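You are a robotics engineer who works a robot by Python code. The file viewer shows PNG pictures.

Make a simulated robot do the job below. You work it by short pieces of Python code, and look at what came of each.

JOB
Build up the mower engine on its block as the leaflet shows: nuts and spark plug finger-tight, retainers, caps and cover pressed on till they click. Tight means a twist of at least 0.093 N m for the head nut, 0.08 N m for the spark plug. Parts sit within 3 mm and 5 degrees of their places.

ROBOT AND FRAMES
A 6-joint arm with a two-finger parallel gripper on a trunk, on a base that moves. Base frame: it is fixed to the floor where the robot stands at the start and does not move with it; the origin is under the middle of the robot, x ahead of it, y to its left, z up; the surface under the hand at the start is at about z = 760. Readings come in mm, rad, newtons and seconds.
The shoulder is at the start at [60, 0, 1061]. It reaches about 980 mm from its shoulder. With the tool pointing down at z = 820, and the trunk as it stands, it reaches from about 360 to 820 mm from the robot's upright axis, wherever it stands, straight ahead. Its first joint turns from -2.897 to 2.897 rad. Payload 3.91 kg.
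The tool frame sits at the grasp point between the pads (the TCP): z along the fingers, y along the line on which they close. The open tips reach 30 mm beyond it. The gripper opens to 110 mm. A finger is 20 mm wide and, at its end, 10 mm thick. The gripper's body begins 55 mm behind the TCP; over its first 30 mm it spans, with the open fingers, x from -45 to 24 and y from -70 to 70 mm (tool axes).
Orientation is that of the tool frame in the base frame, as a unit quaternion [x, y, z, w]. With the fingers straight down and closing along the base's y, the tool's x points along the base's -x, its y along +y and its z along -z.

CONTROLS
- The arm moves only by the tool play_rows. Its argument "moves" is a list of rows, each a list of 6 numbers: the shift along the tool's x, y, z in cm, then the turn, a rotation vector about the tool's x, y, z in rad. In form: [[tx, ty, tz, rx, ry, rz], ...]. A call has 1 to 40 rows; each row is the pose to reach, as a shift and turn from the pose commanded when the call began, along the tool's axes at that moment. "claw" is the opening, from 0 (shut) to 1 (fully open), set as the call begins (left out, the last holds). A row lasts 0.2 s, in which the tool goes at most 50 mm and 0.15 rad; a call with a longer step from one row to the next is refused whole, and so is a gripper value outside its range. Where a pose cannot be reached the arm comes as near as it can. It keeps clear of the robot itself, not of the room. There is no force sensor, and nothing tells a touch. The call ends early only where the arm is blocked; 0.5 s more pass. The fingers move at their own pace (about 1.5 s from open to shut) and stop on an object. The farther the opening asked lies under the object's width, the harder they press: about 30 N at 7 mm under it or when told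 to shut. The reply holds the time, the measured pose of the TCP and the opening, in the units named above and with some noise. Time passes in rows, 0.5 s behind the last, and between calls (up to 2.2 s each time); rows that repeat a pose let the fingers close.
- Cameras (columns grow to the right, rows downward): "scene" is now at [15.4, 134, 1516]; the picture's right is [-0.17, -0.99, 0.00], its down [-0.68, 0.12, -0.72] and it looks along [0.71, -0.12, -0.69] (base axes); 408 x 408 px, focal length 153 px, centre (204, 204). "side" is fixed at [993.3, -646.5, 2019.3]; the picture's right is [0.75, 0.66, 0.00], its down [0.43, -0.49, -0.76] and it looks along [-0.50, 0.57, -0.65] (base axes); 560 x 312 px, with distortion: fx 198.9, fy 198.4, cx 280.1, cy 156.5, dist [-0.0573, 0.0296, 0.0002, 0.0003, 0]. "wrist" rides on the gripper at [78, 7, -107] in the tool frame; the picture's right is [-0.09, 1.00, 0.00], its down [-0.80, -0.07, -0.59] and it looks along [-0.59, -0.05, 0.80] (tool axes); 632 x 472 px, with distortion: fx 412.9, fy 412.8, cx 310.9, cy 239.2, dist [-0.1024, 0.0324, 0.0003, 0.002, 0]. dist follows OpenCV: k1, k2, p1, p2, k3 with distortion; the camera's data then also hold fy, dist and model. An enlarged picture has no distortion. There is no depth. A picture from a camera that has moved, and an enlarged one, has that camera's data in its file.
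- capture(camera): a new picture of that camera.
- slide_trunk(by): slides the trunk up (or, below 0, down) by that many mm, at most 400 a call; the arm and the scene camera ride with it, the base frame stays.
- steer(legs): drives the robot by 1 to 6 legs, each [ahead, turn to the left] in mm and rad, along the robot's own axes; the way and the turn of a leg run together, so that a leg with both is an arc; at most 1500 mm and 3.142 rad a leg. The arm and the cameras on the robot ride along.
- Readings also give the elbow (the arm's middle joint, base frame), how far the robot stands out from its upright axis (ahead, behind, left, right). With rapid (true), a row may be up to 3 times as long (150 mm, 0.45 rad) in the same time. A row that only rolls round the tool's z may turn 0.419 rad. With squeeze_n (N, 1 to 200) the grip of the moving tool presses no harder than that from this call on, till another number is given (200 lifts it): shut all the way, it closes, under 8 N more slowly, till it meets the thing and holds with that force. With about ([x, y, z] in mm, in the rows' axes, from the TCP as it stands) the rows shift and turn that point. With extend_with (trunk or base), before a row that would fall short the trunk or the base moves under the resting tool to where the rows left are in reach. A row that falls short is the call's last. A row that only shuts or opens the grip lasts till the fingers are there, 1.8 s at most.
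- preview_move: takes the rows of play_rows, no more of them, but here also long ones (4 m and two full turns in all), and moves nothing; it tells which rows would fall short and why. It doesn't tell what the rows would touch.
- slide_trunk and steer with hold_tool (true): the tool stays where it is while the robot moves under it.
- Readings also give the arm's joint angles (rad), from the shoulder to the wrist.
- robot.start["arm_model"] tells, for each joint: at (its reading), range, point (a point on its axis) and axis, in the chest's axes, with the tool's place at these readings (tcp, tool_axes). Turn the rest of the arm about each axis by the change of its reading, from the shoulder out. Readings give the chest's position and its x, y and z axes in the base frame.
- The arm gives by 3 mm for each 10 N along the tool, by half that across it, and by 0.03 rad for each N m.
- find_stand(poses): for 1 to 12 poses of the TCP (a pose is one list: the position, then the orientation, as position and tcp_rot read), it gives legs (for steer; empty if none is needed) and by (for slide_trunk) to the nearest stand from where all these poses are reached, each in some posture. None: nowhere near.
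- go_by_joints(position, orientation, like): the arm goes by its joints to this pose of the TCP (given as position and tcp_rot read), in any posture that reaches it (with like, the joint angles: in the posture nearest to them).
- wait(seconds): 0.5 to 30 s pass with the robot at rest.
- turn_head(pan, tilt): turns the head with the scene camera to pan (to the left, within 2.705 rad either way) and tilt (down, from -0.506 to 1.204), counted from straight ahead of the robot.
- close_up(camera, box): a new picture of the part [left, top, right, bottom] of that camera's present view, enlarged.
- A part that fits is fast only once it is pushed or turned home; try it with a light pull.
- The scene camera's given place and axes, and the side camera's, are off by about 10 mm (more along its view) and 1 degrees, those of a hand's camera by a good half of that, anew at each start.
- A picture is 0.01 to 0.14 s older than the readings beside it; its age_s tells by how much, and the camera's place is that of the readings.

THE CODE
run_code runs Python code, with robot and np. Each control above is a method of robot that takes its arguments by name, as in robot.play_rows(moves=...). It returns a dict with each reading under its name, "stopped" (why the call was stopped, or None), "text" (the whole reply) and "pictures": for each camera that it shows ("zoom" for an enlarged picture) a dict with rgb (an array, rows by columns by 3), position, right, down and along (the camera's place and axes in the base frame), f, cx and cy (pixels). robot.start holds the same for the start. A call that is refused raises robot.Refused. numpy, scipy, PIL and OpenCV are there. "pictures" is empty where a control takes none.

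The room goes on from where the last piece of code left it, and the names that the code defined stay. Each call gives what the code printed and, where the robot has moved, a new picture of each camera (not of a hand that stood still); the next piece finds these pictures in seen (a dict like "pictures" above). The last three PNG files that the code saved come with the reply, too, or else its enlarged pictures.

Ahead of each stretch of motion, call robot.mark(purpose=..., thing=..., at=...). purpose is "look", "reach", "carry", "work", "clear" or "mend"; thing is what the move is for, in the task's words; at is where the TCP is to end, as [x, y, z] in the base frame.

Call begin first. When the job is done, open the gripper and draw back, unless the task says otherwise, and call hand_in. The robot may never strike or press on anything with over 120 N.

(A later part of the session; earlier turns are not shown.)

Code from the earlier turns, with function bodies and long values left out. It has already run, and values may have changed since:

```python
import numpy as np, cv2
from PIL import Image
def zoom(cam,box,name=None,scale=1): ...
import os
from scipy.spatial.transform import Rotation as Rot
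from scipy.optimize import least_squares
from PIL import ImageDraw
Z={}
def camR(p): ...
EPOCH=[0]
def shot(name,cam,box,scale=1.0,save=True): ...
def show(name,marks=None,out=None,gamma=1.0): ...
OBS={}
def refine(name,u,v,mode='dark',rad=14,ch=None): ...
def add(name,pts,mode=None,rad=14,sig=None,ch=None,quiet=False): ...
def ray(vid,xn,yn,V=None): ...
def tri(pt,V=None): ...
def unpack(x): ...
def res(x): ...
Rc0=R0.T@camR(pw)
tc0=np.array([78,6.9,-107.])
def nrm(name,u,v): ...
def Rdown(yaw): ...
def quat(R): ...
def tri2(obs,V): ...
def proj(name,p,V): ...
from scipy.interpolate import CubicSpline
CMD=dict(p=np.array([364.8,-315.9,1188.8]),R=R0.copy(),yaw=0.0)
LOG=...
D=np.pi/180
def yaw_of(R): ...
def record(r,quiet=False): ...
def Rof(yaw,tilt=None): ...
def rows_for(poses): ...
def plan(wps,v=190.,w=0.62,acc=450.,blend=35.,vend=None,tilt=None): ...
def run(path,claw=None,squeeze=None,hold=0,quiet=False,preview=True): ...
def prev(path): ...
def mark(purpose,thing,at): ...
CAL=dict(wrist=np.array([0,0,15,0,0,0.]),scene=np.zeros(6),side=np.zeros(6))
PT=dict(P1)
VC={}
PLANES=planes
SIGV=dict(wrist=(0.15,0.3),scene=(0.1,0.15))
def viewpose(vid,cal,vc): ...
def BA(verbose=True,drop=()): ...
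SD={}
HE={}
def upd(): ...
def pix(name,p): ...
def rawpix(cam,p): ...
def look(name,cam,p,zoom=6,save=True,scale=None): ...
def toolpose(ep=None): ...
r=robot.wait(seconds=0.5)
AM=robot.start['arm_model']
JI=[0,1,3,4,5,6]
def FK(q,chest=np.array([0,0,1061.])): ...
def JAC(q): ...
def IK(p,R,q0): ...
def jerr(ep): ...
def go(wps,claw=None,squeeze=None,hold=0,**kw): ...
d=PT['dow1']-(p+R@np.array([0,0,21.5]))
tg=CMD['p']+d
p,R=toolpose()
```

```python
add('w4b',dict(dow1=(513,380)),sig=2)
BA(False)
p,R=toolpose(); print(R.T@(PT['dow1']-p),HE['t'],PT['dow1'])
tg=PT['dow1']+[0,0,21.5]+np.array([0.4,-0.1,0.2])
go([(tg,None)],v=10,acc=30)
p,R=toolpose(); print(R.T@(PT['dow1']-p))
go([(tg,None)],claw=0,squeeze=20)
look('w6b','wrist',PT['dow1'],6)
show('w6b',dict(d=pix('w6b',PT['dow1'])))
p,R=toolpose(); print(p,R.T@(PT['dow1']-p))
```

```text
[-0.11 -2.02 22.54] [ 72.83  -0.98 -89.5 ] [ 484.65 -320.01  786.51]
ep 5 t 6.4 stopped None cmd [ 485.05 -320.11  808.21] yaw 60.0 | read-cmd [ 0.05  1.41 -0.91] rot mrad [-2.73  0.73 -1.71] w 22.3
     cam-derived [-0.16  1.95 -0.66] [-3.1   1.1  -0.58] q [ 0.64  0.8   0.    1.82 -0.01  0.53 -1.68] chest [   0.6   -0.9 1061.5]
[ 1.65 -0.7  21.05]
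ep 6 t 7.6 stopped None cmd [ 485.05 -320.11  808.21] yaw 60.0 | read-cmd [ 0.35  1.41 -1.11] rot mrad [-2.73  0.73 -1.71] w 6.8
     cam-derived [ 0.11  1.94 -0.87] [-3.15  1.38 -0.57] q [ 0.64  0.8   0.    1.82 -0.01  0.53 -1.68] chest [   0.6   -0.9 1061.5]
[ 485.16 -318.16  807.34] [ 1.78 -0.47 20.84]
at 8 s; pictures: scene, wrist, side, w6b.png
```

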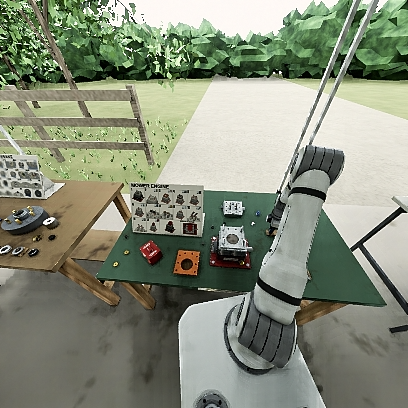

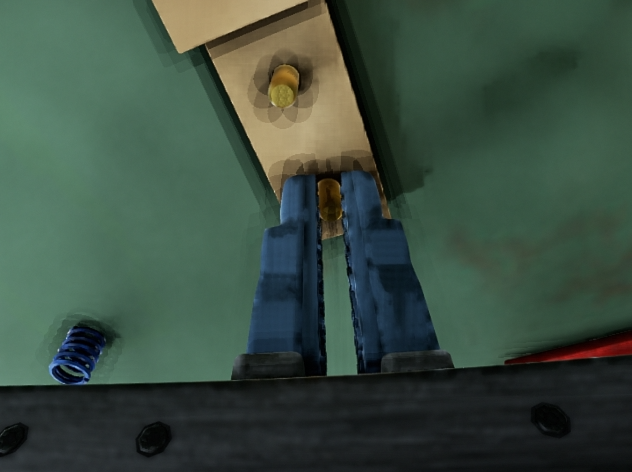

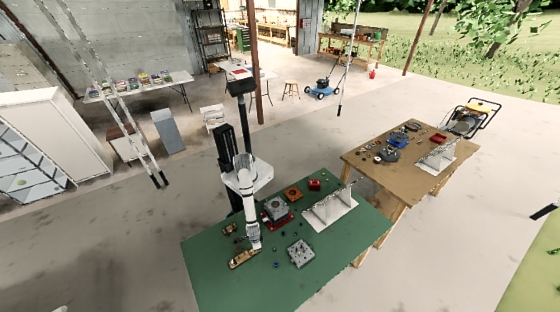

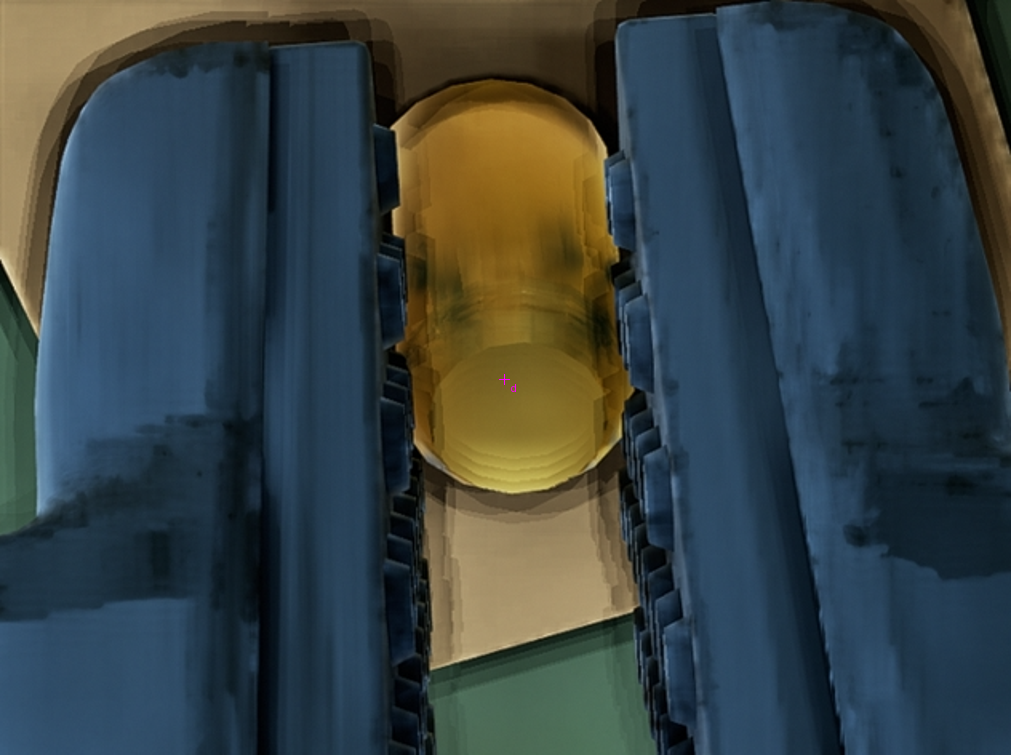

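```python
for ep in (4,5,6): print(ep,jerr(ep)[1:])
look('w6e','wrist',PT['dow2'],3.0)
show('w6e',dict(d=pix('w6e',PT['dow2']),rk2=pix('w6e',PT['rk2']),rk3=pix('w6e',PT['rk3'])))
```

```text
4 (array([-0.26, -0.62,  3.87, -3.57, -5.67,  4.18]), array([-1.91, -0.96,  2.22, -5.09, -2.78,  7.12]))
5 (array([-3.97, -0.87,  5.1 , -6.28, -5.2 ,  9.98]), array([-3.45, -1.53,  4.48, -5.09, -4.48,  8.65]))
6 (array([-4.35, -0.05,  4.12, -6.69, -4.84, 10.7 ]), array([-3.45,  0.47,  2.48, -5.09, -4.48,  8.65]))
at 8 s; pictures: w6e.png
```

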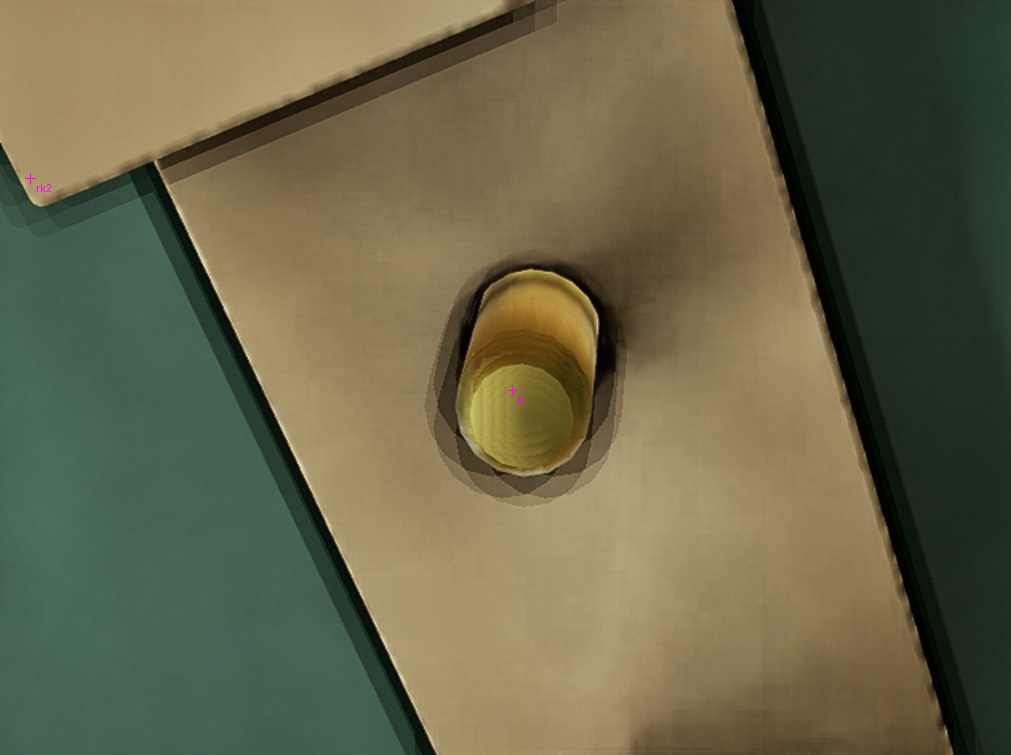

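```python
add('w6e',dict(dow2=(521,417),rk2=(35,208)),sig=2)
SIGV['wrist']=(0.7,1.5)
BA()
print(PT['bDR'],PT['bDL'],PT['dow1'],PT['dow2'])
h=PT['bDR']
mark('carry','first dowel',[h[0],h[1],930])
c=CMD['p']
pa=plan([(c+[0,0,70],None),([440,-190,1002],None),([h[0]+6,h[1]-22,1002],None)],blend=[18,40],acc=300)
print(len(pa),prev(pa))
run(pa)
shot('w7','wrist',[0,0,632,472],1.6)
look('w7b','wrist',toolpose()[0]+[0,0,-33],5)
look('s7','scene',toolpose()[0]+[0,0,-50],6)
```

```text
rms 0.45 n 366
wrist [-7.22 -5.91 17.49 -6.79  5.68 -2.31] +- [0.25 0.38 0.48 1.64 1.68 1.01]
scene [ -9.44   3.05  -0.51   8.22 -14.22   6.64] +- [1.72 1.28 1.88 1.37 1.71 1.4 ]
side [  2.68  -3.77  -0.59   5.28 -11.24  13.59] +- [2.8  2.77 2.86 1.93 1.97 1.65]
cam in tool [ 73.01  -0.79 -89.42] {'a': [10.06, 3.94, 29.78], 'b': [9.64, 0.67, 30.15], 'c': [9.71, 14.63, 1.26], 'd': [-9.6, 0.7, 30.11]}
('wrist', 1) [-0.64  0.29 -0.07  0.3   0.55 -0.47]
('wrist', 2) [ 0.19  0.03  0.49  0.91 -0.1   0.47]
('wrist', 3) [ 0.39  0.2   0.04  0.16 -0.15  0.06]
('wrist', 4) [ 0.34  0.14  0.19  0.14 -0.24 -0.07]
('wrist', 6) [-0.26 -0.92 -0.38 -0.57  0.2  -0.16]
[395.84 -93.97 894.27] [418.4   -8.84 894.25] [ 484.68 -320.06  787.33] [ 474.65 -358.76  786.97]
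12 every row is in reach
ep 7 t 10.5 stopped None cmd [ 401.84 -115.97 1002.  ] yaw 60.0 | read-cmd [ 0.16 -1.73  0.6 ] rot mrad [-4.47 -0.27 -1.71] w 6.8
     cam-derived [-0.92 -2.19  0.37] [-4.27 -0.95 -2.32] q [ 0.33  0.11  0.    2.28 -0.01  0.74 -1.37] chest [   0.6   -1.  1061.5]
at 10 s; pictures: scene, wrist, side, w7.png, w7b.png, s7.png
```

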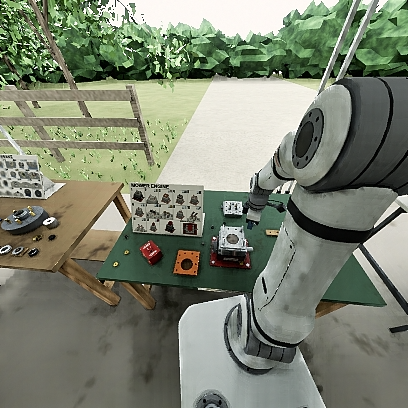

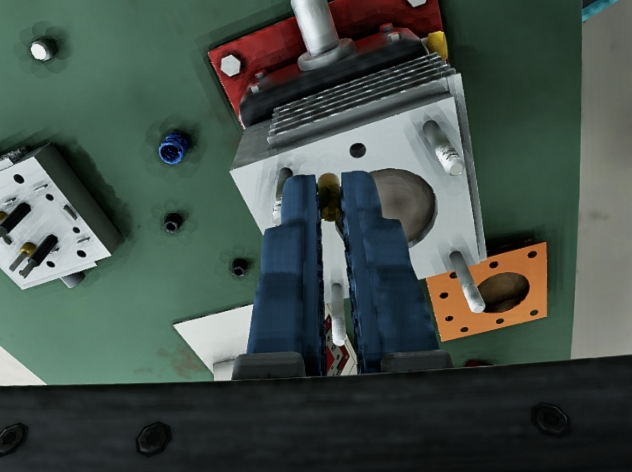

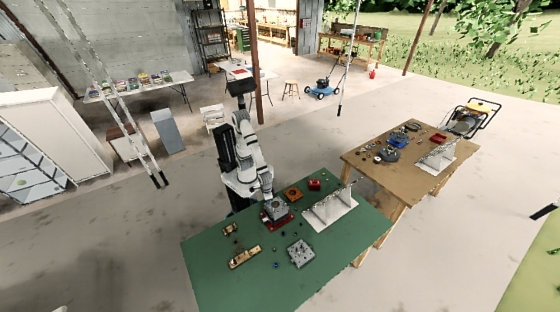

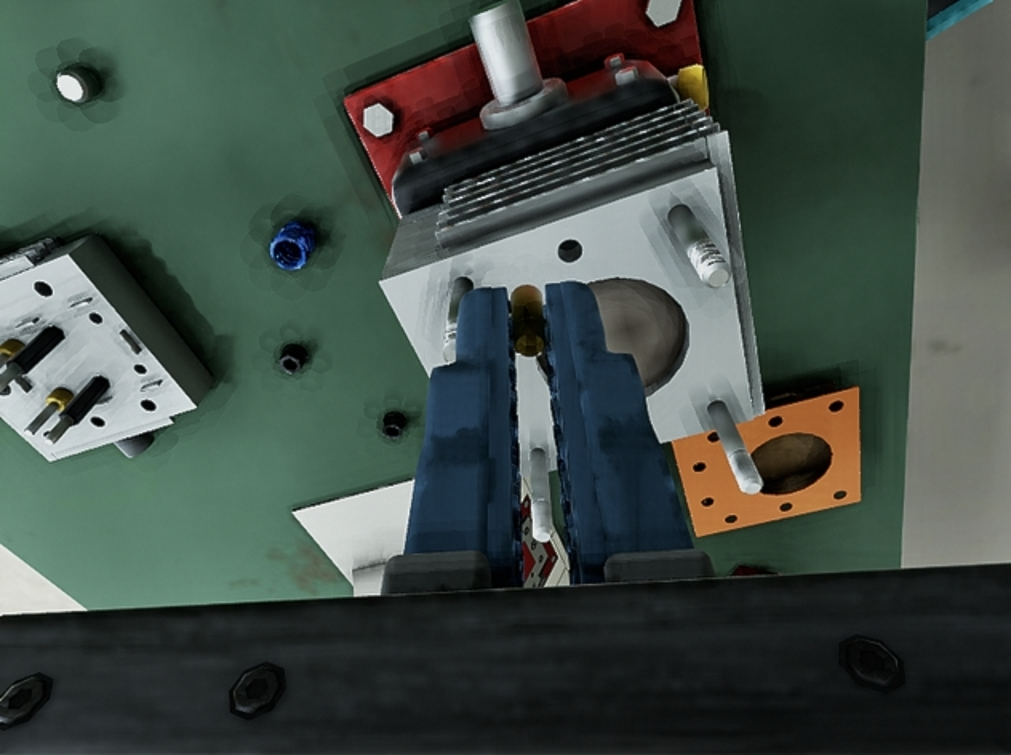

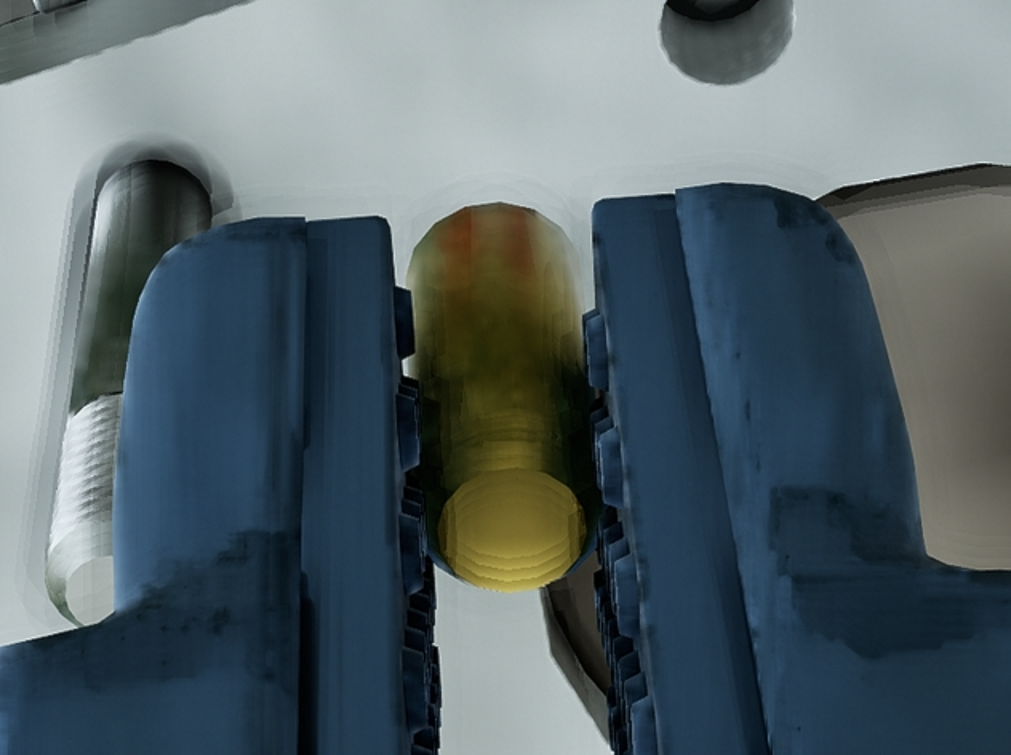

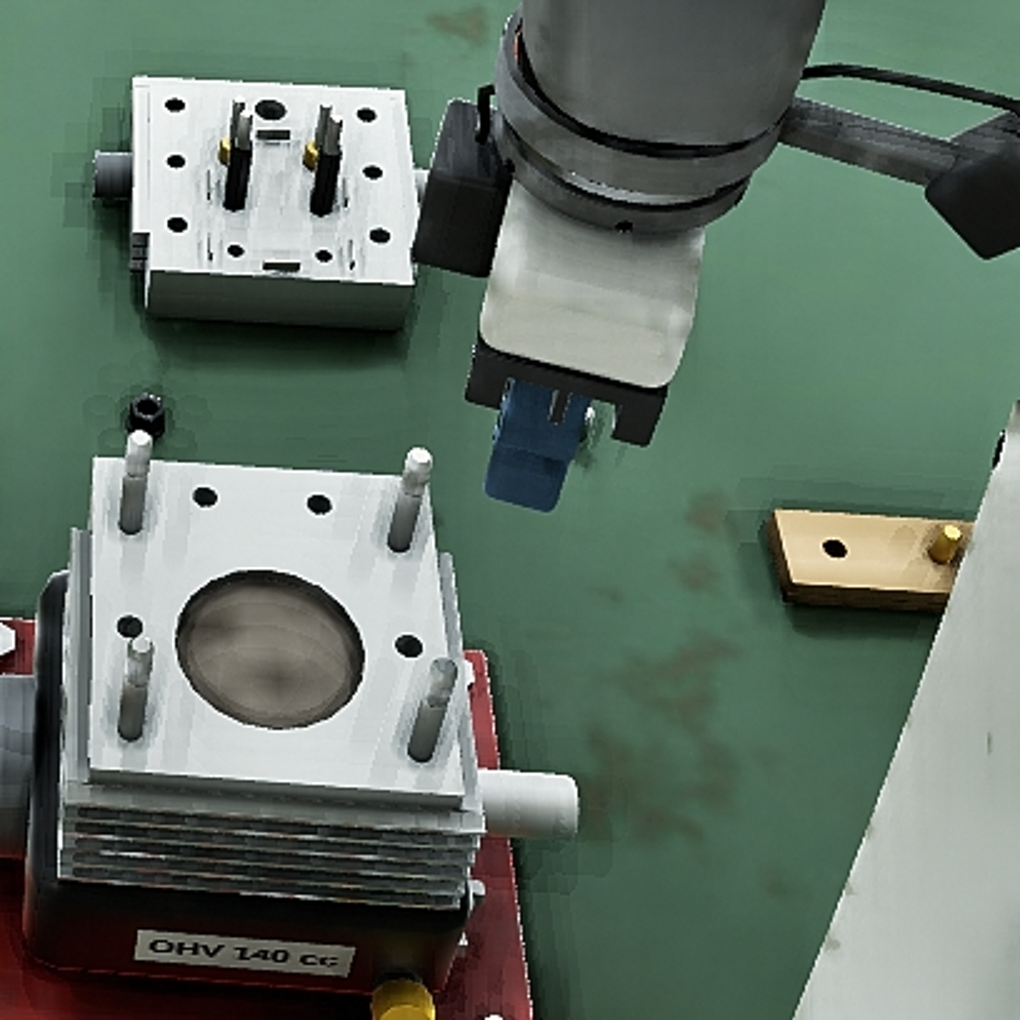

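```python
from scipy.ndimage import map_coordinates,gaussian_filter
def vpose(name,tool=False):
    if tool: return dict(pos=HE['t'],R=HE['R'])
    v=Z[name]['vid']; return viewpose(v,CAL[v[0]],VC.get(v))
def projN(name,P,tool=False):
    z=Z[name]; v=vpose(name,tool); q=(np.asarray(P,float)-v['pos'])@v['R']
    return np.stack([q[...,0]/q[...,2]*z['f']+z['cx'],q[...,1]/q[...,2]*z['fy']+z['cy']],-1)
def back(name,u,v,zz,tool=False):
    vp=vpose(name,tool); d=vp['R']@nrm(name,u,v); return vp['pos']+d*(zz-vp['pos'][2])/d[2]
def samp(img,uv): return map_coordinates(img,[uv[...,1]-.5,uv[...,0]-.5],order=1,mode='nearest')
def circfit(name,c,r,search=2.5,pol=1,ch=None,tool=False,arc=None,fixr=False,rtol=0.15,band=None,log=False):
    """circle on the plane z=c[2]; pol=+1 dark inside, -1 bright inside, 0 any. arc: (a0,a1) deg in the plane's axes"""
    z=Z[name]; c=np.array(c,float); a=z['rgb'].astype(float)
    if log: a=60*np.log(a+8)
    ims=[gaussian_filter(a[...,i],0.8) for i in range(3)] if pol==0 else [gaussian_filter(a@np.array(ch if ch is not None else [1/3.]*3),0.8)]
    th=np.linspace(0,2*np.pi,120,endpoint=False) if arc is None else np.linspace(arc[0],arc[1],90)*D
    U=np.stack([np.cos(th),np.sin(th),0*th],-1)
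    mmpp=np.linalg.norm(c-vpose(name,tool)['pos'])/z['f']; e=max(1.2*mmpp,0.06)
    def grad(Pp,Uu):
        u1=projN(name,Pp+e*Uu,tool); u0=projN(name,Pp-e*Uu,tool)
        ok=(u1[...,0]>1)&(u1[...,0]<a.shape[1]-1)&(u1[...,1]>1)&(u1[...,1]<a.shape[0]-1)
        g=[samp(im,u1)-samp(im,u0) for im in ims]
        return (np.sqrt(sum(x*x for x in g)/3) if pol==0 else pol*g[0])*ok
    if search>0:
        st=max(e*0.9,search/22); gs=np.arange(-search,search+1e-6,st); X,Y=np.meshgrid(gs,gs); off=np.stack([X,Y,0*X],-1).reshape(-1,1,3)
        best=(-1e9,)
        for rr in ([r] if fixr else np.arange(r*(1-rtol),r*(1+rtol)+1e-6,max(e,r*rtol/5))):
            g=grad(c+off+rr*U[::2],U[::2]); sc=np.sign(g)*np.sqrt(np.abs(g)); sc=sc.mean(1); i=sc.argmax()
            if sc[i]>best[0]: best=(sc[i],off[i,0],rr)
        c=c+best[1]; r=best[2]
    for it in range(3):
        b=band or max(3*mmpp,0.3); ts=np.linspace(-b,b,41)
        g=grad(c+(r+ts)[:,None,None]*U[None],U[None]); i=g.argmax(0); gm=g.max(0)
        w=np.clip(g-0.6*gm,0,None)*(np.abs(ts[:,None]-ts[i])<2.5*e); t=(w*ts[:,None]).sum(0)/(w.sum(0)+1e-9)
        ok=(gm>0.25*np.percentile(gm,70))&(i>0)&(i<40)&(gm>2)
        if ok.sum()<12: return None
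        E=(c+(r+t)[:,None]*U)[ok]
        f=lambda x:np.hypot(E[:,0]-x[0],E[:,1]-x[1])-(r if fixr else x[2])
        s=least_squares(f,[c[0],c[1],r],loss='cauchy',f_scale=max(0.5*mmpp,0.05)); c[:2]=s.x[:2]; r=r if fixr else s.x[2]
    inl=np.abs(s.fun)<max(1.0*mmpp,0.12)
    return dict(c=c,r=r,frac=inl.sum()/len(th),rms=np.sqrt(np.mean(s.fun[inl]**2)),E=E[inl],name=name,tool=tool,g=np.median(gm[ok][inl]))
def draw(name,items,out=None,tool=False,gamma=1.0):
    z=Z[name]; s=z['scale']; a=z['rgb']
    if gamma!=1: a=(255*(a/255.)**gamma).astype(np.uint8)
    im=Image.fromarray(a); im=im.resize((int(round(im.width*s)),int(round(im.height*s))),Image.BICUBIC); d=ImageDraw.Draw(im)
    th=np.linspace(0,2*np.pi,49)
    for it in items:
        if it is None: continue
        if not isinstance(it,dict): it=dict(c=it[0],r=it[1],tool=it[2] if len(it)>2 else tool)
        c=np.array(it['c'],float); col=(0,255,255) if it['tool'] else (255,0,255)
        uv=projN(name,c+it['r']*np.stack([np.cos(th),np.sin(th),0*th],-1),it['tool'])*s
        for u,v in uv: d.ellipse([u-1,v-1,u+1,v+1],fill=col)
        u,v=projN(name,c,it['tool'])*s; d.line([u-4,v,u+4,v],fill=col); d.line([u,v-4,u,v+4],fill=col)
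    im.save((out or name)+'.png'); return im
def addfit(k,f,sig=0.4):
    z=Z[f['name']]; u,v=projN(f['name'],f['c'],f['tool'])
    mm=np.linalg.norm(f['c']-vpose(f['name'],f['tool'])['pos'])
    OBS[(z['vid'],k)]=((u-z['cx'])/z['f'],(v-z['cy'])/z['fy'],np.hypot(sig/z['f'],0.04/mm))
RAD={}
def inview(p,m=12):
    vid=('wrist',EPOCH[0]); toolpose(); v=viewpose(vid,CAL['wrist'],VC.get(vid)); q=v['R'].T@(p-v['pos'])
    if q[2]<20 or abs(q[0]/q[2])>0.95 or abs(q[1]/q[2])>0.75: return False
    u,w=rawpix('wrist',p); return m<u<632-m and m<w<385-(u/632)*27-m*0.5
def track(spec,cam='wrist',minfrac=0.6,search=3.0,name='trk',store=True):
    """spec: {name:(radius,pol[,kw])}"""
    tiles=[]; out={}
    for k,sp in spec.items():
        r,pol=sp[:2]; kw=dict(sp[2]) if len(sp)>2 else {}
        if cam=='wrist' and not inview(PT[k]): continue
        nm=f'{cam[0]}{EPOCH[0]}_{k}'
        dist=np.linalg.norm(PT[k]-toolpose()[0])+100
        look(nm,cam,PT[k],float(np.clip(0.36*dist/(r+search),1.5,6)) if cam=='wrist' else 6,save=False)
        kw.setdefault('search',search)
        f=circfit(nm,PT[k],r,pol=pol,**kw)
        good=f is not None and f['frac']>=minfrac*(0.8 if r>15 else 1)
        if f is not None: print('  ',k,'d',f['c'][:2]-PT[k][:2],'r %.2f frac %.2f rms %.3f g %d'%(f['r'],f['frac'],f['rms'],f['g']),'' if good else 'REJECT')
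        if good:
            out[k]=f
            if store: addfit(k,f)
        im=draw(nm,[f],out='tmp_'); cc=(f['c'] if f else PT[k]); u,v=projN(nm,cc)*Z[nm]['scale']
        hw=max(30,1.7*r*Z[nm]['f']*Z[nm]['scale']/np.linalg.norm(cc-vpose(nm)['pos']))
        t=im.crop((int(u-hw),int(v-hw),int(u+hw),int(v+hw))).resize((200,200),Image.BICUBIC); ImageDraw.Draw(t).text((3,3),k+('' if good else ' X'),fill=(255,255,0)); tiles.append(t)
    if os.path.exists('tmp_.png'): os.remove('tmp_.png')
    if tiles and name:
        n=min(6,len(tiles)); M=Image.new('RGB',(200*n,200*((len(tiles)+n-1)//n)))
        for i,t in enumerate(tiles): M.paste(t,(200*(i%n),200*(i//n)))
        M.save(name+'.png')
    return out
PT['bBore']=(PT['bDL']+PT['bDR'])/2
spec={k:(4.5,1) for k in ('bDR','gSNL','gSNR','gDL','gDR','gPL','gPR','gSFL','hSFR','hSFL')}
spec.update({k:(3.5,1) for k in ('hPL','hPR')})
spec.update({k:(2.7,-1,dict(rtol=0.25)) for k in ('bSNR','bSNL','bSFL')})
spec['cap1']=(5.5,-1); spec['bBore']=(29,1,dict(rtol=0.08))
track(spec)
look('w7c','wrist',(PT['bSNR']+PT['bCNR'])/2,3.5)
```

```text
bDR d [0.69 0.39] r 4.31 frac 1.00 rms 0.036 g 68 
   gSNL d [1.1  1.82] r 4.66 frac 1.00 rms 0.021 g 72 
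   gSNR d [0.83 1.67] r 4.64 frac 0.97 rms 0.034 g 85 
   gDL d [1.13 1.59] r 4.65 frac 1.00 rms 0.030 g 81 
   gDR d [0.92 1.37] r 4.64 frac 1.00 rms 0.043 g 74 
   gPL d [1.2 1.3] r 4.65 frac 1.00 rms 0.021 g 79 
   gPR d [1.06 1.37] r 4.65 frac 1.00 rms 0.024 g 78 
   gSFL d [1.23 1.39] r 4.66 frac 1.00 rms 0.024 g 74 
   hSFR d [ 0.36 -0.28] r 4.75 frac 1.00 rms 0.023 g 152 
   hSFL d [ 0.05 -0.18] r 4.75 frac 1.00 rms 0.021 g 138 
   hPL d [ 0.14 -0.15] r 3.66 frac 1.00 rms 0.021 g 105 
   hPR d [ 0.32 -0.22] r 3.66 frac 1.00 rms 0.018 g 119 
   bSNR d [0.84 0.51] r 2.68 frac 0.68 rms 0.012 g 44 
   bSNL d [0.82 0.36] r 2.69 frac 0.76 rms 0.026 g 60 
   bSFL d [1.28 0.39] r 2.70 frac 0.76 rms 0.027 g 89 
   cap1 d [ 0.65 -0.44] r 5.51 frac 1.00 rms 0.027 g 144 
   bBore d [-3.05  1.31] r 29.74 frac 0.51 rms 0.105 g 97
at 10 s; pictures: trk.png, w7c.png
```

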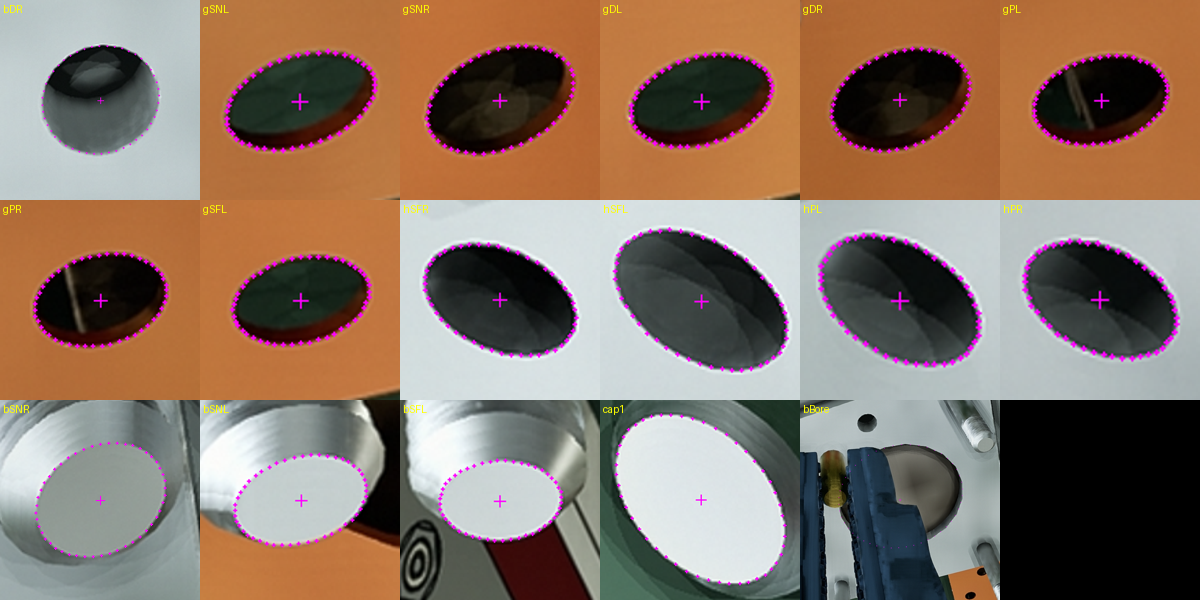

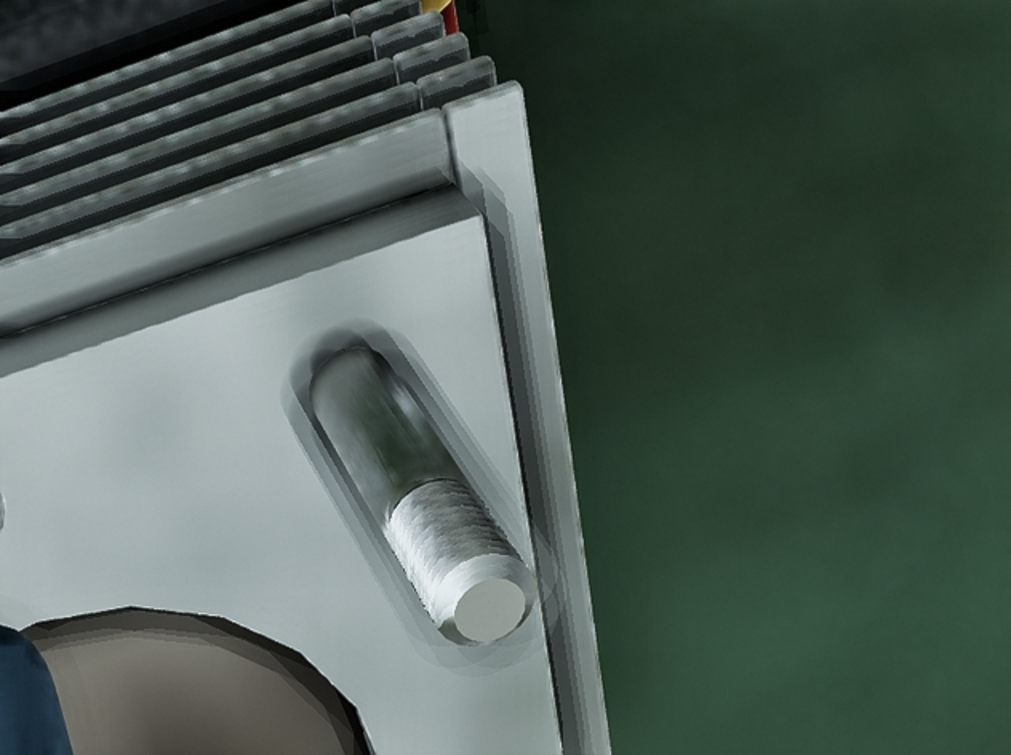

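```python
del OBS[(('wrist',7),'bBore')]
add('w7c',dict(bCNR=(483,215)),sig=2)
add('w7',dict(bCFR=(379,283),gCNR=(859,387),gCNL=(860,502),gCFL=(697,536),boltFR=(379,119)),sig=1.2)
BA(False)
def refit(name,spec,minfrac=0.6,search=1.5):
    for k,sp in spec.items():
        r,pol=sp[:2]; kw=dict(sp[2]) if len(sp)>2 else {}
        u,v=projN(name,PT[k]); H,W=Z[name]['rgb'].shape[:2]
        if not(5<u<W-5 and 5<v<H-5): continue
        f=circfit(name,PT[k],r,search=search,pol=pol,**kw)
        if f is not None and f['frac']>=minfrac and abs(f['r']-r)<0.12*r+0.15: addfit(k,f,0.4 if name[0]=='w' else 0.25)
        else: print('skip',name,k,None if f is None else (round(f['r'],2),f['frac']))
SB={k:(4.3,1) for k in ('bDL','bDR','bPL','bPR')}; ST={k:(2.7,-1) for k in ('bSNL','bSNR','bSFL','bSFR')}
SH={k:(4.75,1) for k in ('hSNL','hSNR','hSFL','hSFR')}; SH.update(hDL=(4.4,1),hDR=(4.4,1),hPL=(3.66,1),hPR=(3.66,1),hPlug=(7.4,1))
SG={k:(4.65,1) for k in ('gSNL','gSNR','gSFL','gSFR','gDL','gDR','gPL','gPR')}
for n in ('w_blk','w1b','s_blk','s7','d_blk'): refit(n,SB)
refit('w_blk',ST)
for n in ('w_head','s_head','s7','d_head'): refit(n,SH)
for n in ('s_gas','d_cov'): refit(n,SG)
PLANES.append(['bSNL','bSNR','bSFL','bSFR'])
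BA()
for k in sorted(PT):
    if k[0] in 'b' and k in SD: print(k,PT[k],SD[k])
f=circfit('w7b',[0,0,21.3],3.0,search=1.5,pol=-1,tool=True,ch=[.5,.5,0])
print({k:v for k,v in f.items() if k!='E'})
for L in (22,24,26,28): print(L,back('w7b',499,203,21.3+L,True),back('w7b',499,203,21.3+L-1,True))
draw('w7b',[f,([0,0,21.3+23],4,True),([0,0,21.3+24],3,True)]);
```

```text
skip w_blk bPR (np.float64(4.16), np.float64(0.5583333333333333))
skip w_blk bSNR (np.float64(3.09), np.float64(0.38333333333333336))
skip w_blk bSFR (np.float64(2.56), np.float64(0.48333333333333334))
skip w_head hDR (np.float64(4.42), np.float64(0.4583333333333333))
skip d_cov gSNL (np.float64(3.81), np.float64(1.0))
rms 0.44 n 440
wrist [-7.11 -5.87 17.49 -6.5   4.92 -2.31] +- [0.2  0.35 0.48 1.25 1.38 0.97]
scene [ -9.96   2.54  -0.09   8.05 -13.47   7.6 ] +- [1.38 1.06 1.61 1.1  1.42 1.22]
side [  2.64  -2.23  -1.07   6.31 -10.73  14.64] +- [2.37 1.98 2.51 1.35 1.66 1.37]
cam in tool [ 72.97  -0.68 -89.44] {'a': [10.06, 3.94, 29.78], 'b': [9.64, 0.67, 30.15], 'c': [9.72, 14.6, 1.21], 'd': [-9.59, 0.7, 30.11]}
('wrist', 2) [ 0.2   0.01  0.52  0.93 -0.14  0.4 ]
('wrist', 3) [ 0.42  0.19  0.05  0.15 -0.18  0.04]
('wrist', 4) [ 0.38  0.13  0.2   0.13 -0.27 -0.08]
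('wrist', 6) [-0.24 -0.96 -0.37 -0.58  0.19 -0.18]
('wrist', 7) [-0.36 -0.04 -0.22 -0.64 -0.78  1.39]
bCFL [487.53 -14.72 894.32] [0.61 0.86 0.75]
bCFR [ 458.4  -122.58  894.38] [0.52 0.66 0.75]
bCNR [343.13 -91.99 894.36] [0.47 0.68 0.75]
bDL [418.85  -8.84 894.38] [0.53 0.83 0.74]
bDR [396.2  -93.9  894.38] [0.43 0.65 0.74]
bPL [464.51 -46.98 894.39] [0.5  0.75 0.74]
bPR [454.76 -83.62 894.37] [0.47 0.7  0.74]
bSFL [457.53 -19.07 940.05] [0.54 0.83 0.71]
bSFR [ 434.86 -104.14  940.05] [0.49 0.67 0.71]
bSNL [382.16   1.   940.04] [0.52 0.88 0.71]
bSNR [359.51 -84.05 940.07] [0.45 0.68 0.72]
boltFL [502.09  12.77 772.22] [0.82 1.04 0.94]
boltFR [ 457.8  -153.54  772.21] [0.45 0.62 0.94]
boltNR [ 320.64 -116.73  772.24] [0.5  0.71 0.93]
{'c': array([-0.18, -0.06, 21.3 ]), 'r': np.float64(2.9820477866178727), 'frac': np.float64(0.5583333333333333), 'rms': np.float64(0.04446375152988341), 'name': 'w7b', 'tool': True, 'g': np.float64(39.715316586564846)}
22 [ 3.03  0.42 43.3 ] [ 3.55  0.41 42.3 ]
24 [ 1.97  0.44 45.3 ] [ 2.5   0.43 44.3 ]
26 [ 0.92  0.46 47.3 ] [ 1.44  0.45 46.3 ]
28 [-0.14  0.47 49.3 ] [ 0.39  0.46 48.3 ]
at 10 s; pictures: w7b.png
```

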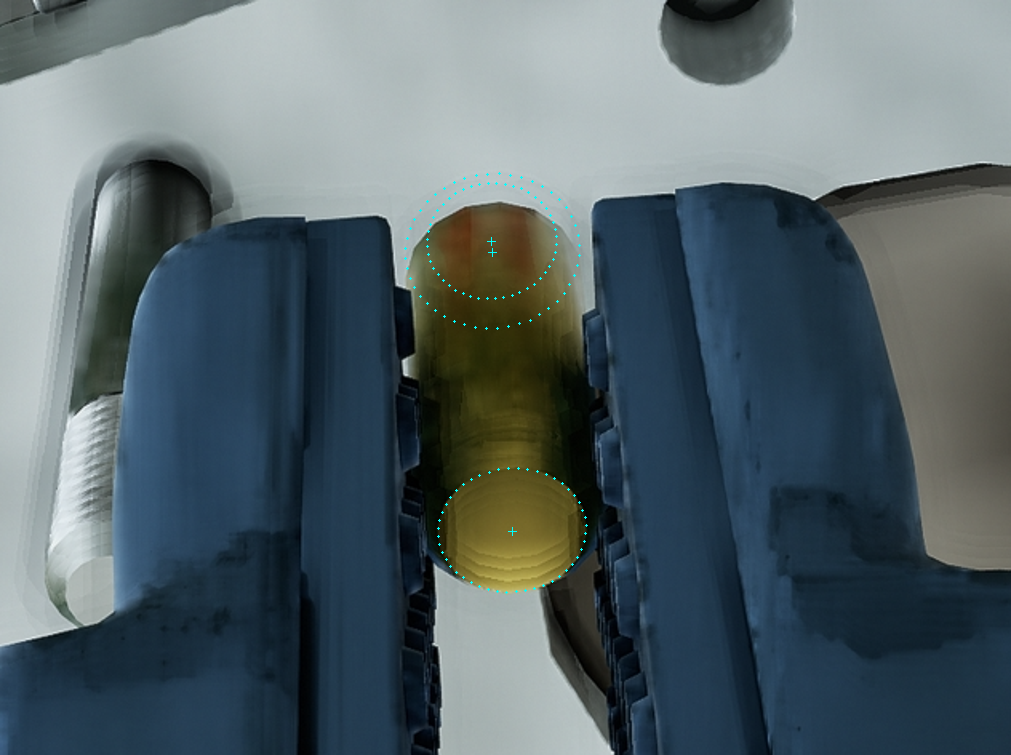

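```python
def jerr2(ep):
    e=LOG[ep]; q0=e['q'][JI]; qc=IK(e['cmd_p'],e['cmd_R'],q0); p,R=toolpose(ep)
    return qc,1000*(IK(p,R,q0)-qc),p-e['cmd_p']
def jtab(eps):
    for ep in eps:
        qc,a,b=jerr2(ep); q0=IK(LOG[ep-1]['cmd_p'],LOG[ep-1]['cmd_R'],qc)
        print(ep,'dq',np.round(1000*(qc-q0)).astype(int),'err',np.round(a,1),'xyz',b)
jtab([1,2,3,4,6,7])
def ease(path,n=2):
    """stretch the end of a path so that it dies away softly"""
    P=[(CMD['p'],CMD['yaw'],CMD['tilt'])]+list(path)
    A=np.array([np.r_[p,y,t] for p,y,t in P]); N=len(A)-1; k=min(2,N)
    ts=list(range(1,N-k+1)); m=k+n
    u=np.arange(1,m+1)/m; ts+=list(N-k*(1-u)**(m/k))
    cs=CubicSpline(np.arange(N+1),A,bc_type='clamped')
    return [(a[:3],a[3],a[4:]) for a in cs(ts)]
h=PT['bDR']; tg=np.array([h[0],h[1],943.7])
run(ease(plan([(tg+[0,0,30],None),(tg,None)],v=90,acc=200,blend=12)))
shot('w8','wrist',[0,0,632,472],1.6)
spec={'bDR':(4.3,1,dict(search=2)),'bPR':(4.3,1),'bPL':(4.3,1),'bDL':(4.3,1)}; spec.update(ST); spec.update(SG)
track(spec,minfrac=0.5)
look('w8b','wrist',PT['bDR'],5)
```

```text
1 dq [-103  271   88    0 -359 -682] err [ 1.4 -1.6  2.3  0.8  3.   1.7] xyz [-1.49  0.5   0.05]
2 dq [ -56  393  -25    0 -368 -206] err [-2.   4.1 -3.3 -7.3 -3.   8.2] xyz [ 1.23 -0.58 -1.39]
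3 dq [0 0 0 0 0 0] err [-2.8  4.2 -3.  -8.4 -4.8 10.6] xyz [ 1.56 -0.46 -1.51]
4 dq [  2  40   4   0 -44  -2] err [-0.8 -0.7  3.2 -3.  -5.   4.4] xyz [-0.23  0.34 -0.3 ]
6 dq [0 0 0 0 0 0] err [-2.7  1.3  2.6 -7.8 -4.9 10.3] xyz [-0.13  0.91 -1.29]
7 dq [-318 -683  471    0  213  318] err [ 4.7 -2.7  3.1 -6.1 -3.5  0.7] xyz [-1.28 -2.23  0.14]
ep 8 t 12.4 stopped None cmd [396.2 -93.9 943.7] yaw 60.0 | read-cmd [ 0.3  0.3 -0.5] rot mrad [-2.73  0.73 -1.71] w 6.8
     cam-derived [-0.15 -0.66 -0.46] [-4.95 -1.15 -0.75] q [ 0.27  0.21  0.    2.37 -0.01  0.55 -1.31] chest [   0.6   -0.9 1061.5]
   bDR d [ 0.02 -0.67] r 4.23 frac 0.46 rms 0.026 g 134 REJECT
   bPR d [-0.18 -0.79] r 4.24 frac 0.53 rms 0.039 g 46 
   bPL d [ 1.21 -2.17] r 4.17 frac 0.13 rms 0.048 g 81 REJECT
   bDL d [1.74 1.06] r 3.83 frac 0.17 rms 0.057 g 10 REJECT
   bSNR d [ 0.2  -0.69] r 2.66 frac 0.55 rms 0.015 g 48 
   bSFR d [-0.11 -0.47] r 2.68 frac 0.78 rms 0.014 g 85 
   gSNL d [ 0.17 -1.98] r 4.62 frac 1.00 rms 0.020 g 75 
   gSNR d [ 0.22 -1.47] r 4.62 frac 0.97 rms 0.028 g 88 
   gSFR d [ 0.01 -3.45] r 4.37 frac 0.25 rms 0.090 g 22 REJECT
   gDL d [ 0.02 -1.81] r 4.62 frac 1.00 rms 0.022 g 73 
   gDR d [ 0.13 -1.48] r 4.62 frac 0.73 rms 0.029 g 73 
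   gPL d [-0.13 -1.66] r 4.62 frac 0.70 rms 0.030 g 80 
   gPR d [-0.03 -1.42] r 4.62 frac 0.76 rms 0.021 g 82
at 12 s; pictures: scene, wrist, side, w8.png, trk.png, w8b.png
```

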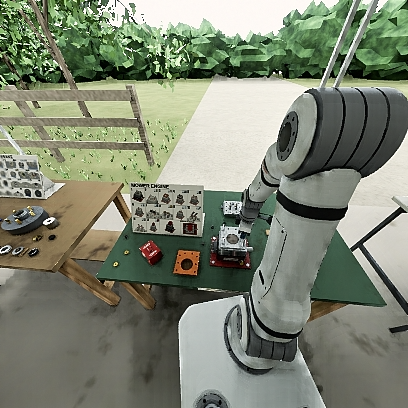

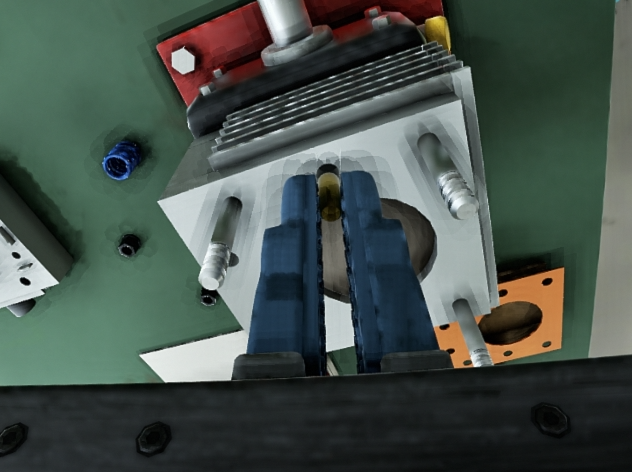

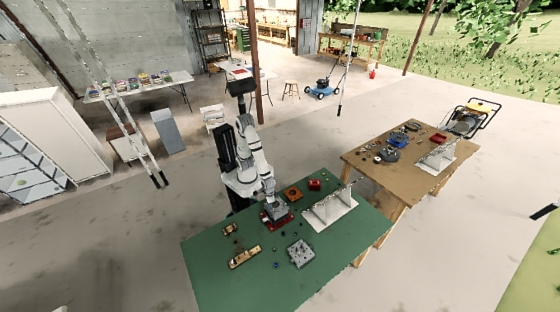

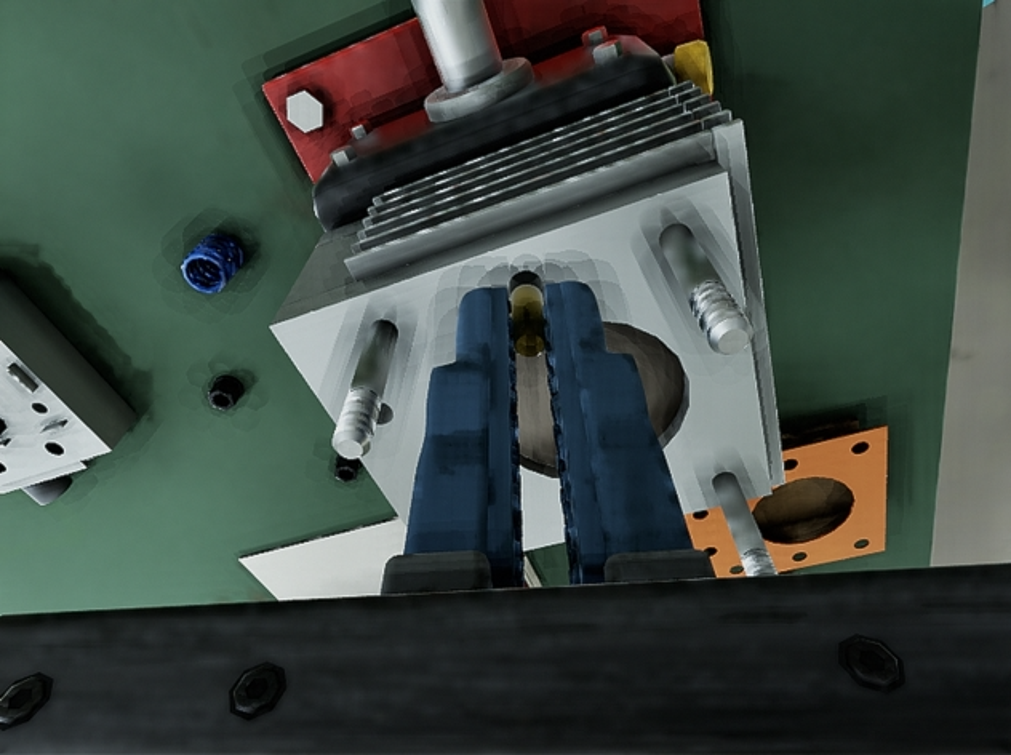

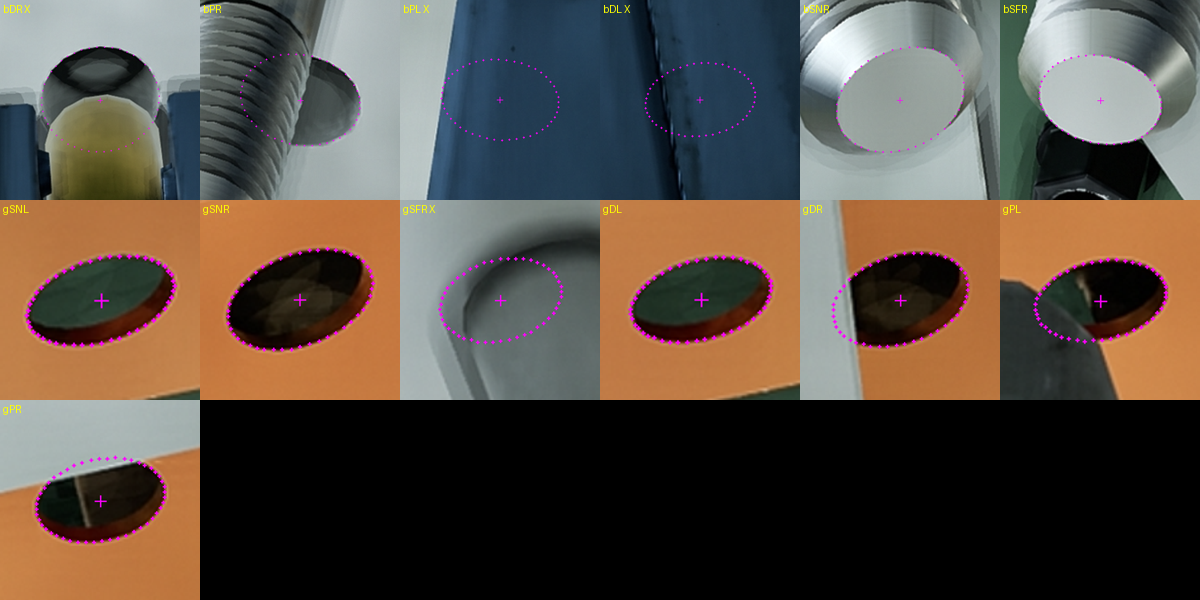

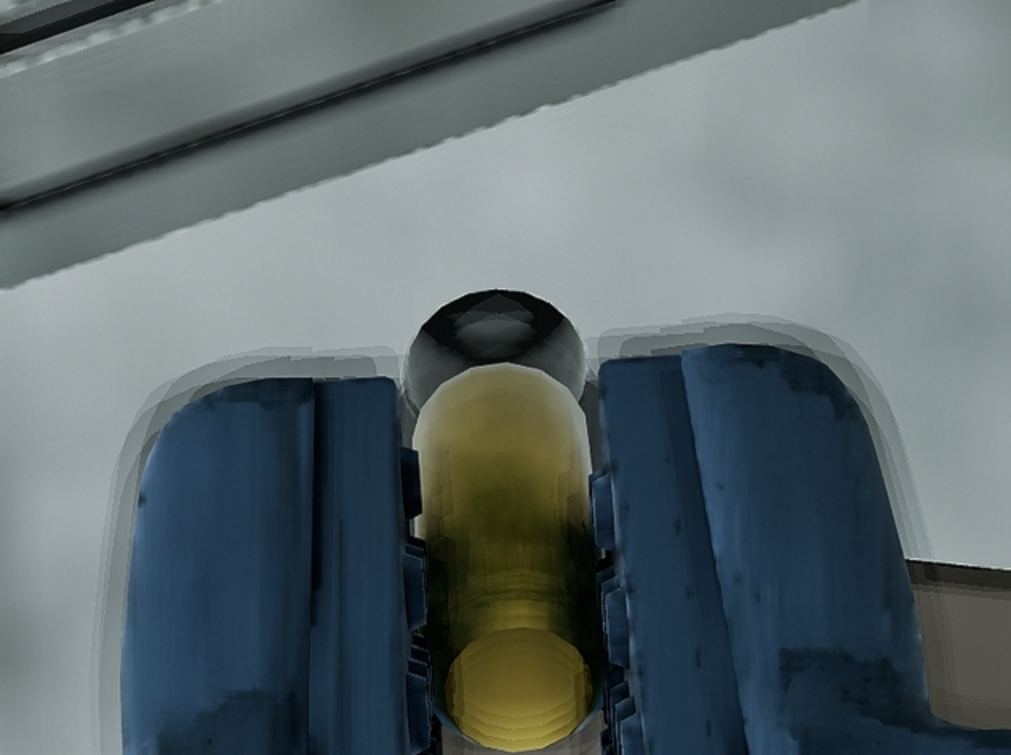

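```python
f=circfit('w8_bDR',PT['bDR'],4.27,search=1.5,fixr=True); addfit('bDR',f)
add('w8',dict(bCFR=(269,325),bCNR=(727,171),boltFR=(305,111)),sig=1.2)
BA(False)
def intool(P,ep=None):
    p,R=toolpose(ep); return R.T@(np.array(P)-p)
print('hole in tool',intool(PT['bDR']),'tool',toolpose()[0],HE['t'],PT['bDR']); jtab([8])
for dep in (7,8,9,10,11):
    f2=circfit('w7_bDR',PT['bDR']-[0,0,dep],4.25,search=1,fixr=True,arc=(0,120)); print(dep,f2['c']-PT['bDR'],f2['frac'])
```

```text
hole in tool [-0.51  0.01 49.21] tool [395.91 -94.27 943.58] [ 73.    -0.67 -89.42] [396.23 -94.02 894.36]
8 dq [ -55  102   87    0 -189   55] err [-0.8 -0.9  2.  -6.6 -3.4  7.2] xyz [-0.28 -0.37 -0.12]
7 [-0.41 -1.12 -7.  ] 0.8222222222222222
8 [-0.24 -0.67 -8.  ] 0.8111111111111111
9 [-0.08 -0.23 -9.  ] 0.8222222222222222
10 [  0.08   0.21 -10.  ] 0.8444444444444444
11 [  0.24   0.65 -11.  ] 0.8444444444444444
at 12 s; pictures: none, as the robot has not moved
```

```python
tg=CMD['p']+np.array([0.1,0.15,-18.3])
mark('work','first dowel',tg)
run(ease(plan([(tg,None)],v=20,acc=60),1))
track({'bSNR':(2.7,-1),'bSFR':(2.7,-1),'gSNL':(4.62,1),'gSNR':(4.62,1),'gDL':(4.62,1)},minfrac=0.5)
look('w9b','wrist',PT['bDR'],4)
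BA(False); print('hole in tool',intool(PT['bDR'])); jtab([9])
f=circfit('w9b',[0,0,21.3],3.0,search=1.5,pol=-1,tool=True,ch=[.5,.5,0],fixr=True); print(f['c'],f['frac'])
draw('w9b',[f,(PT['bDR'],4.3)]);
```

```text
ep 9 t 14.1 stopped None cmd [396.3  -93.75 925.4 ] yaw 60.0 | read-cmd [1.1  1.35 1.2 ] rot mrad [-4.47 -0.27 -1.71] w 6.8
     cam-derived [ 0.   -0.03  0.38] [-3.4  -0.04 -0.32] q [ 0.27  0.26  0.    2.38 -0.01  0.5  -1.31] chest [   0.4   -0.8 1061.5]
   bSNR d [-0.13 -1.19] r 2.67 frac 0.56 rms 0.018 g 44 
   bSFR d [-0.51 -1.21] r 2.67 frac 0.80 rms 0.016 g 65 
   gSNR d [-0.46 -0.72] r 4.63 frac 0.97 rms 0.036 g 87 
hole in tool [ 1.06 -0.27 31.68]
9 dq [  0  45  12   0 -57   0] err [-4.2 -2.5  1.  -7.8 -0.6 11.6] xyz [0.15 0.68 0.67]
[-0.06 -0.54 21.3 ] 0.425
at 14 s; pictures: scene, wrist, side, trk.png, w9b.png
```

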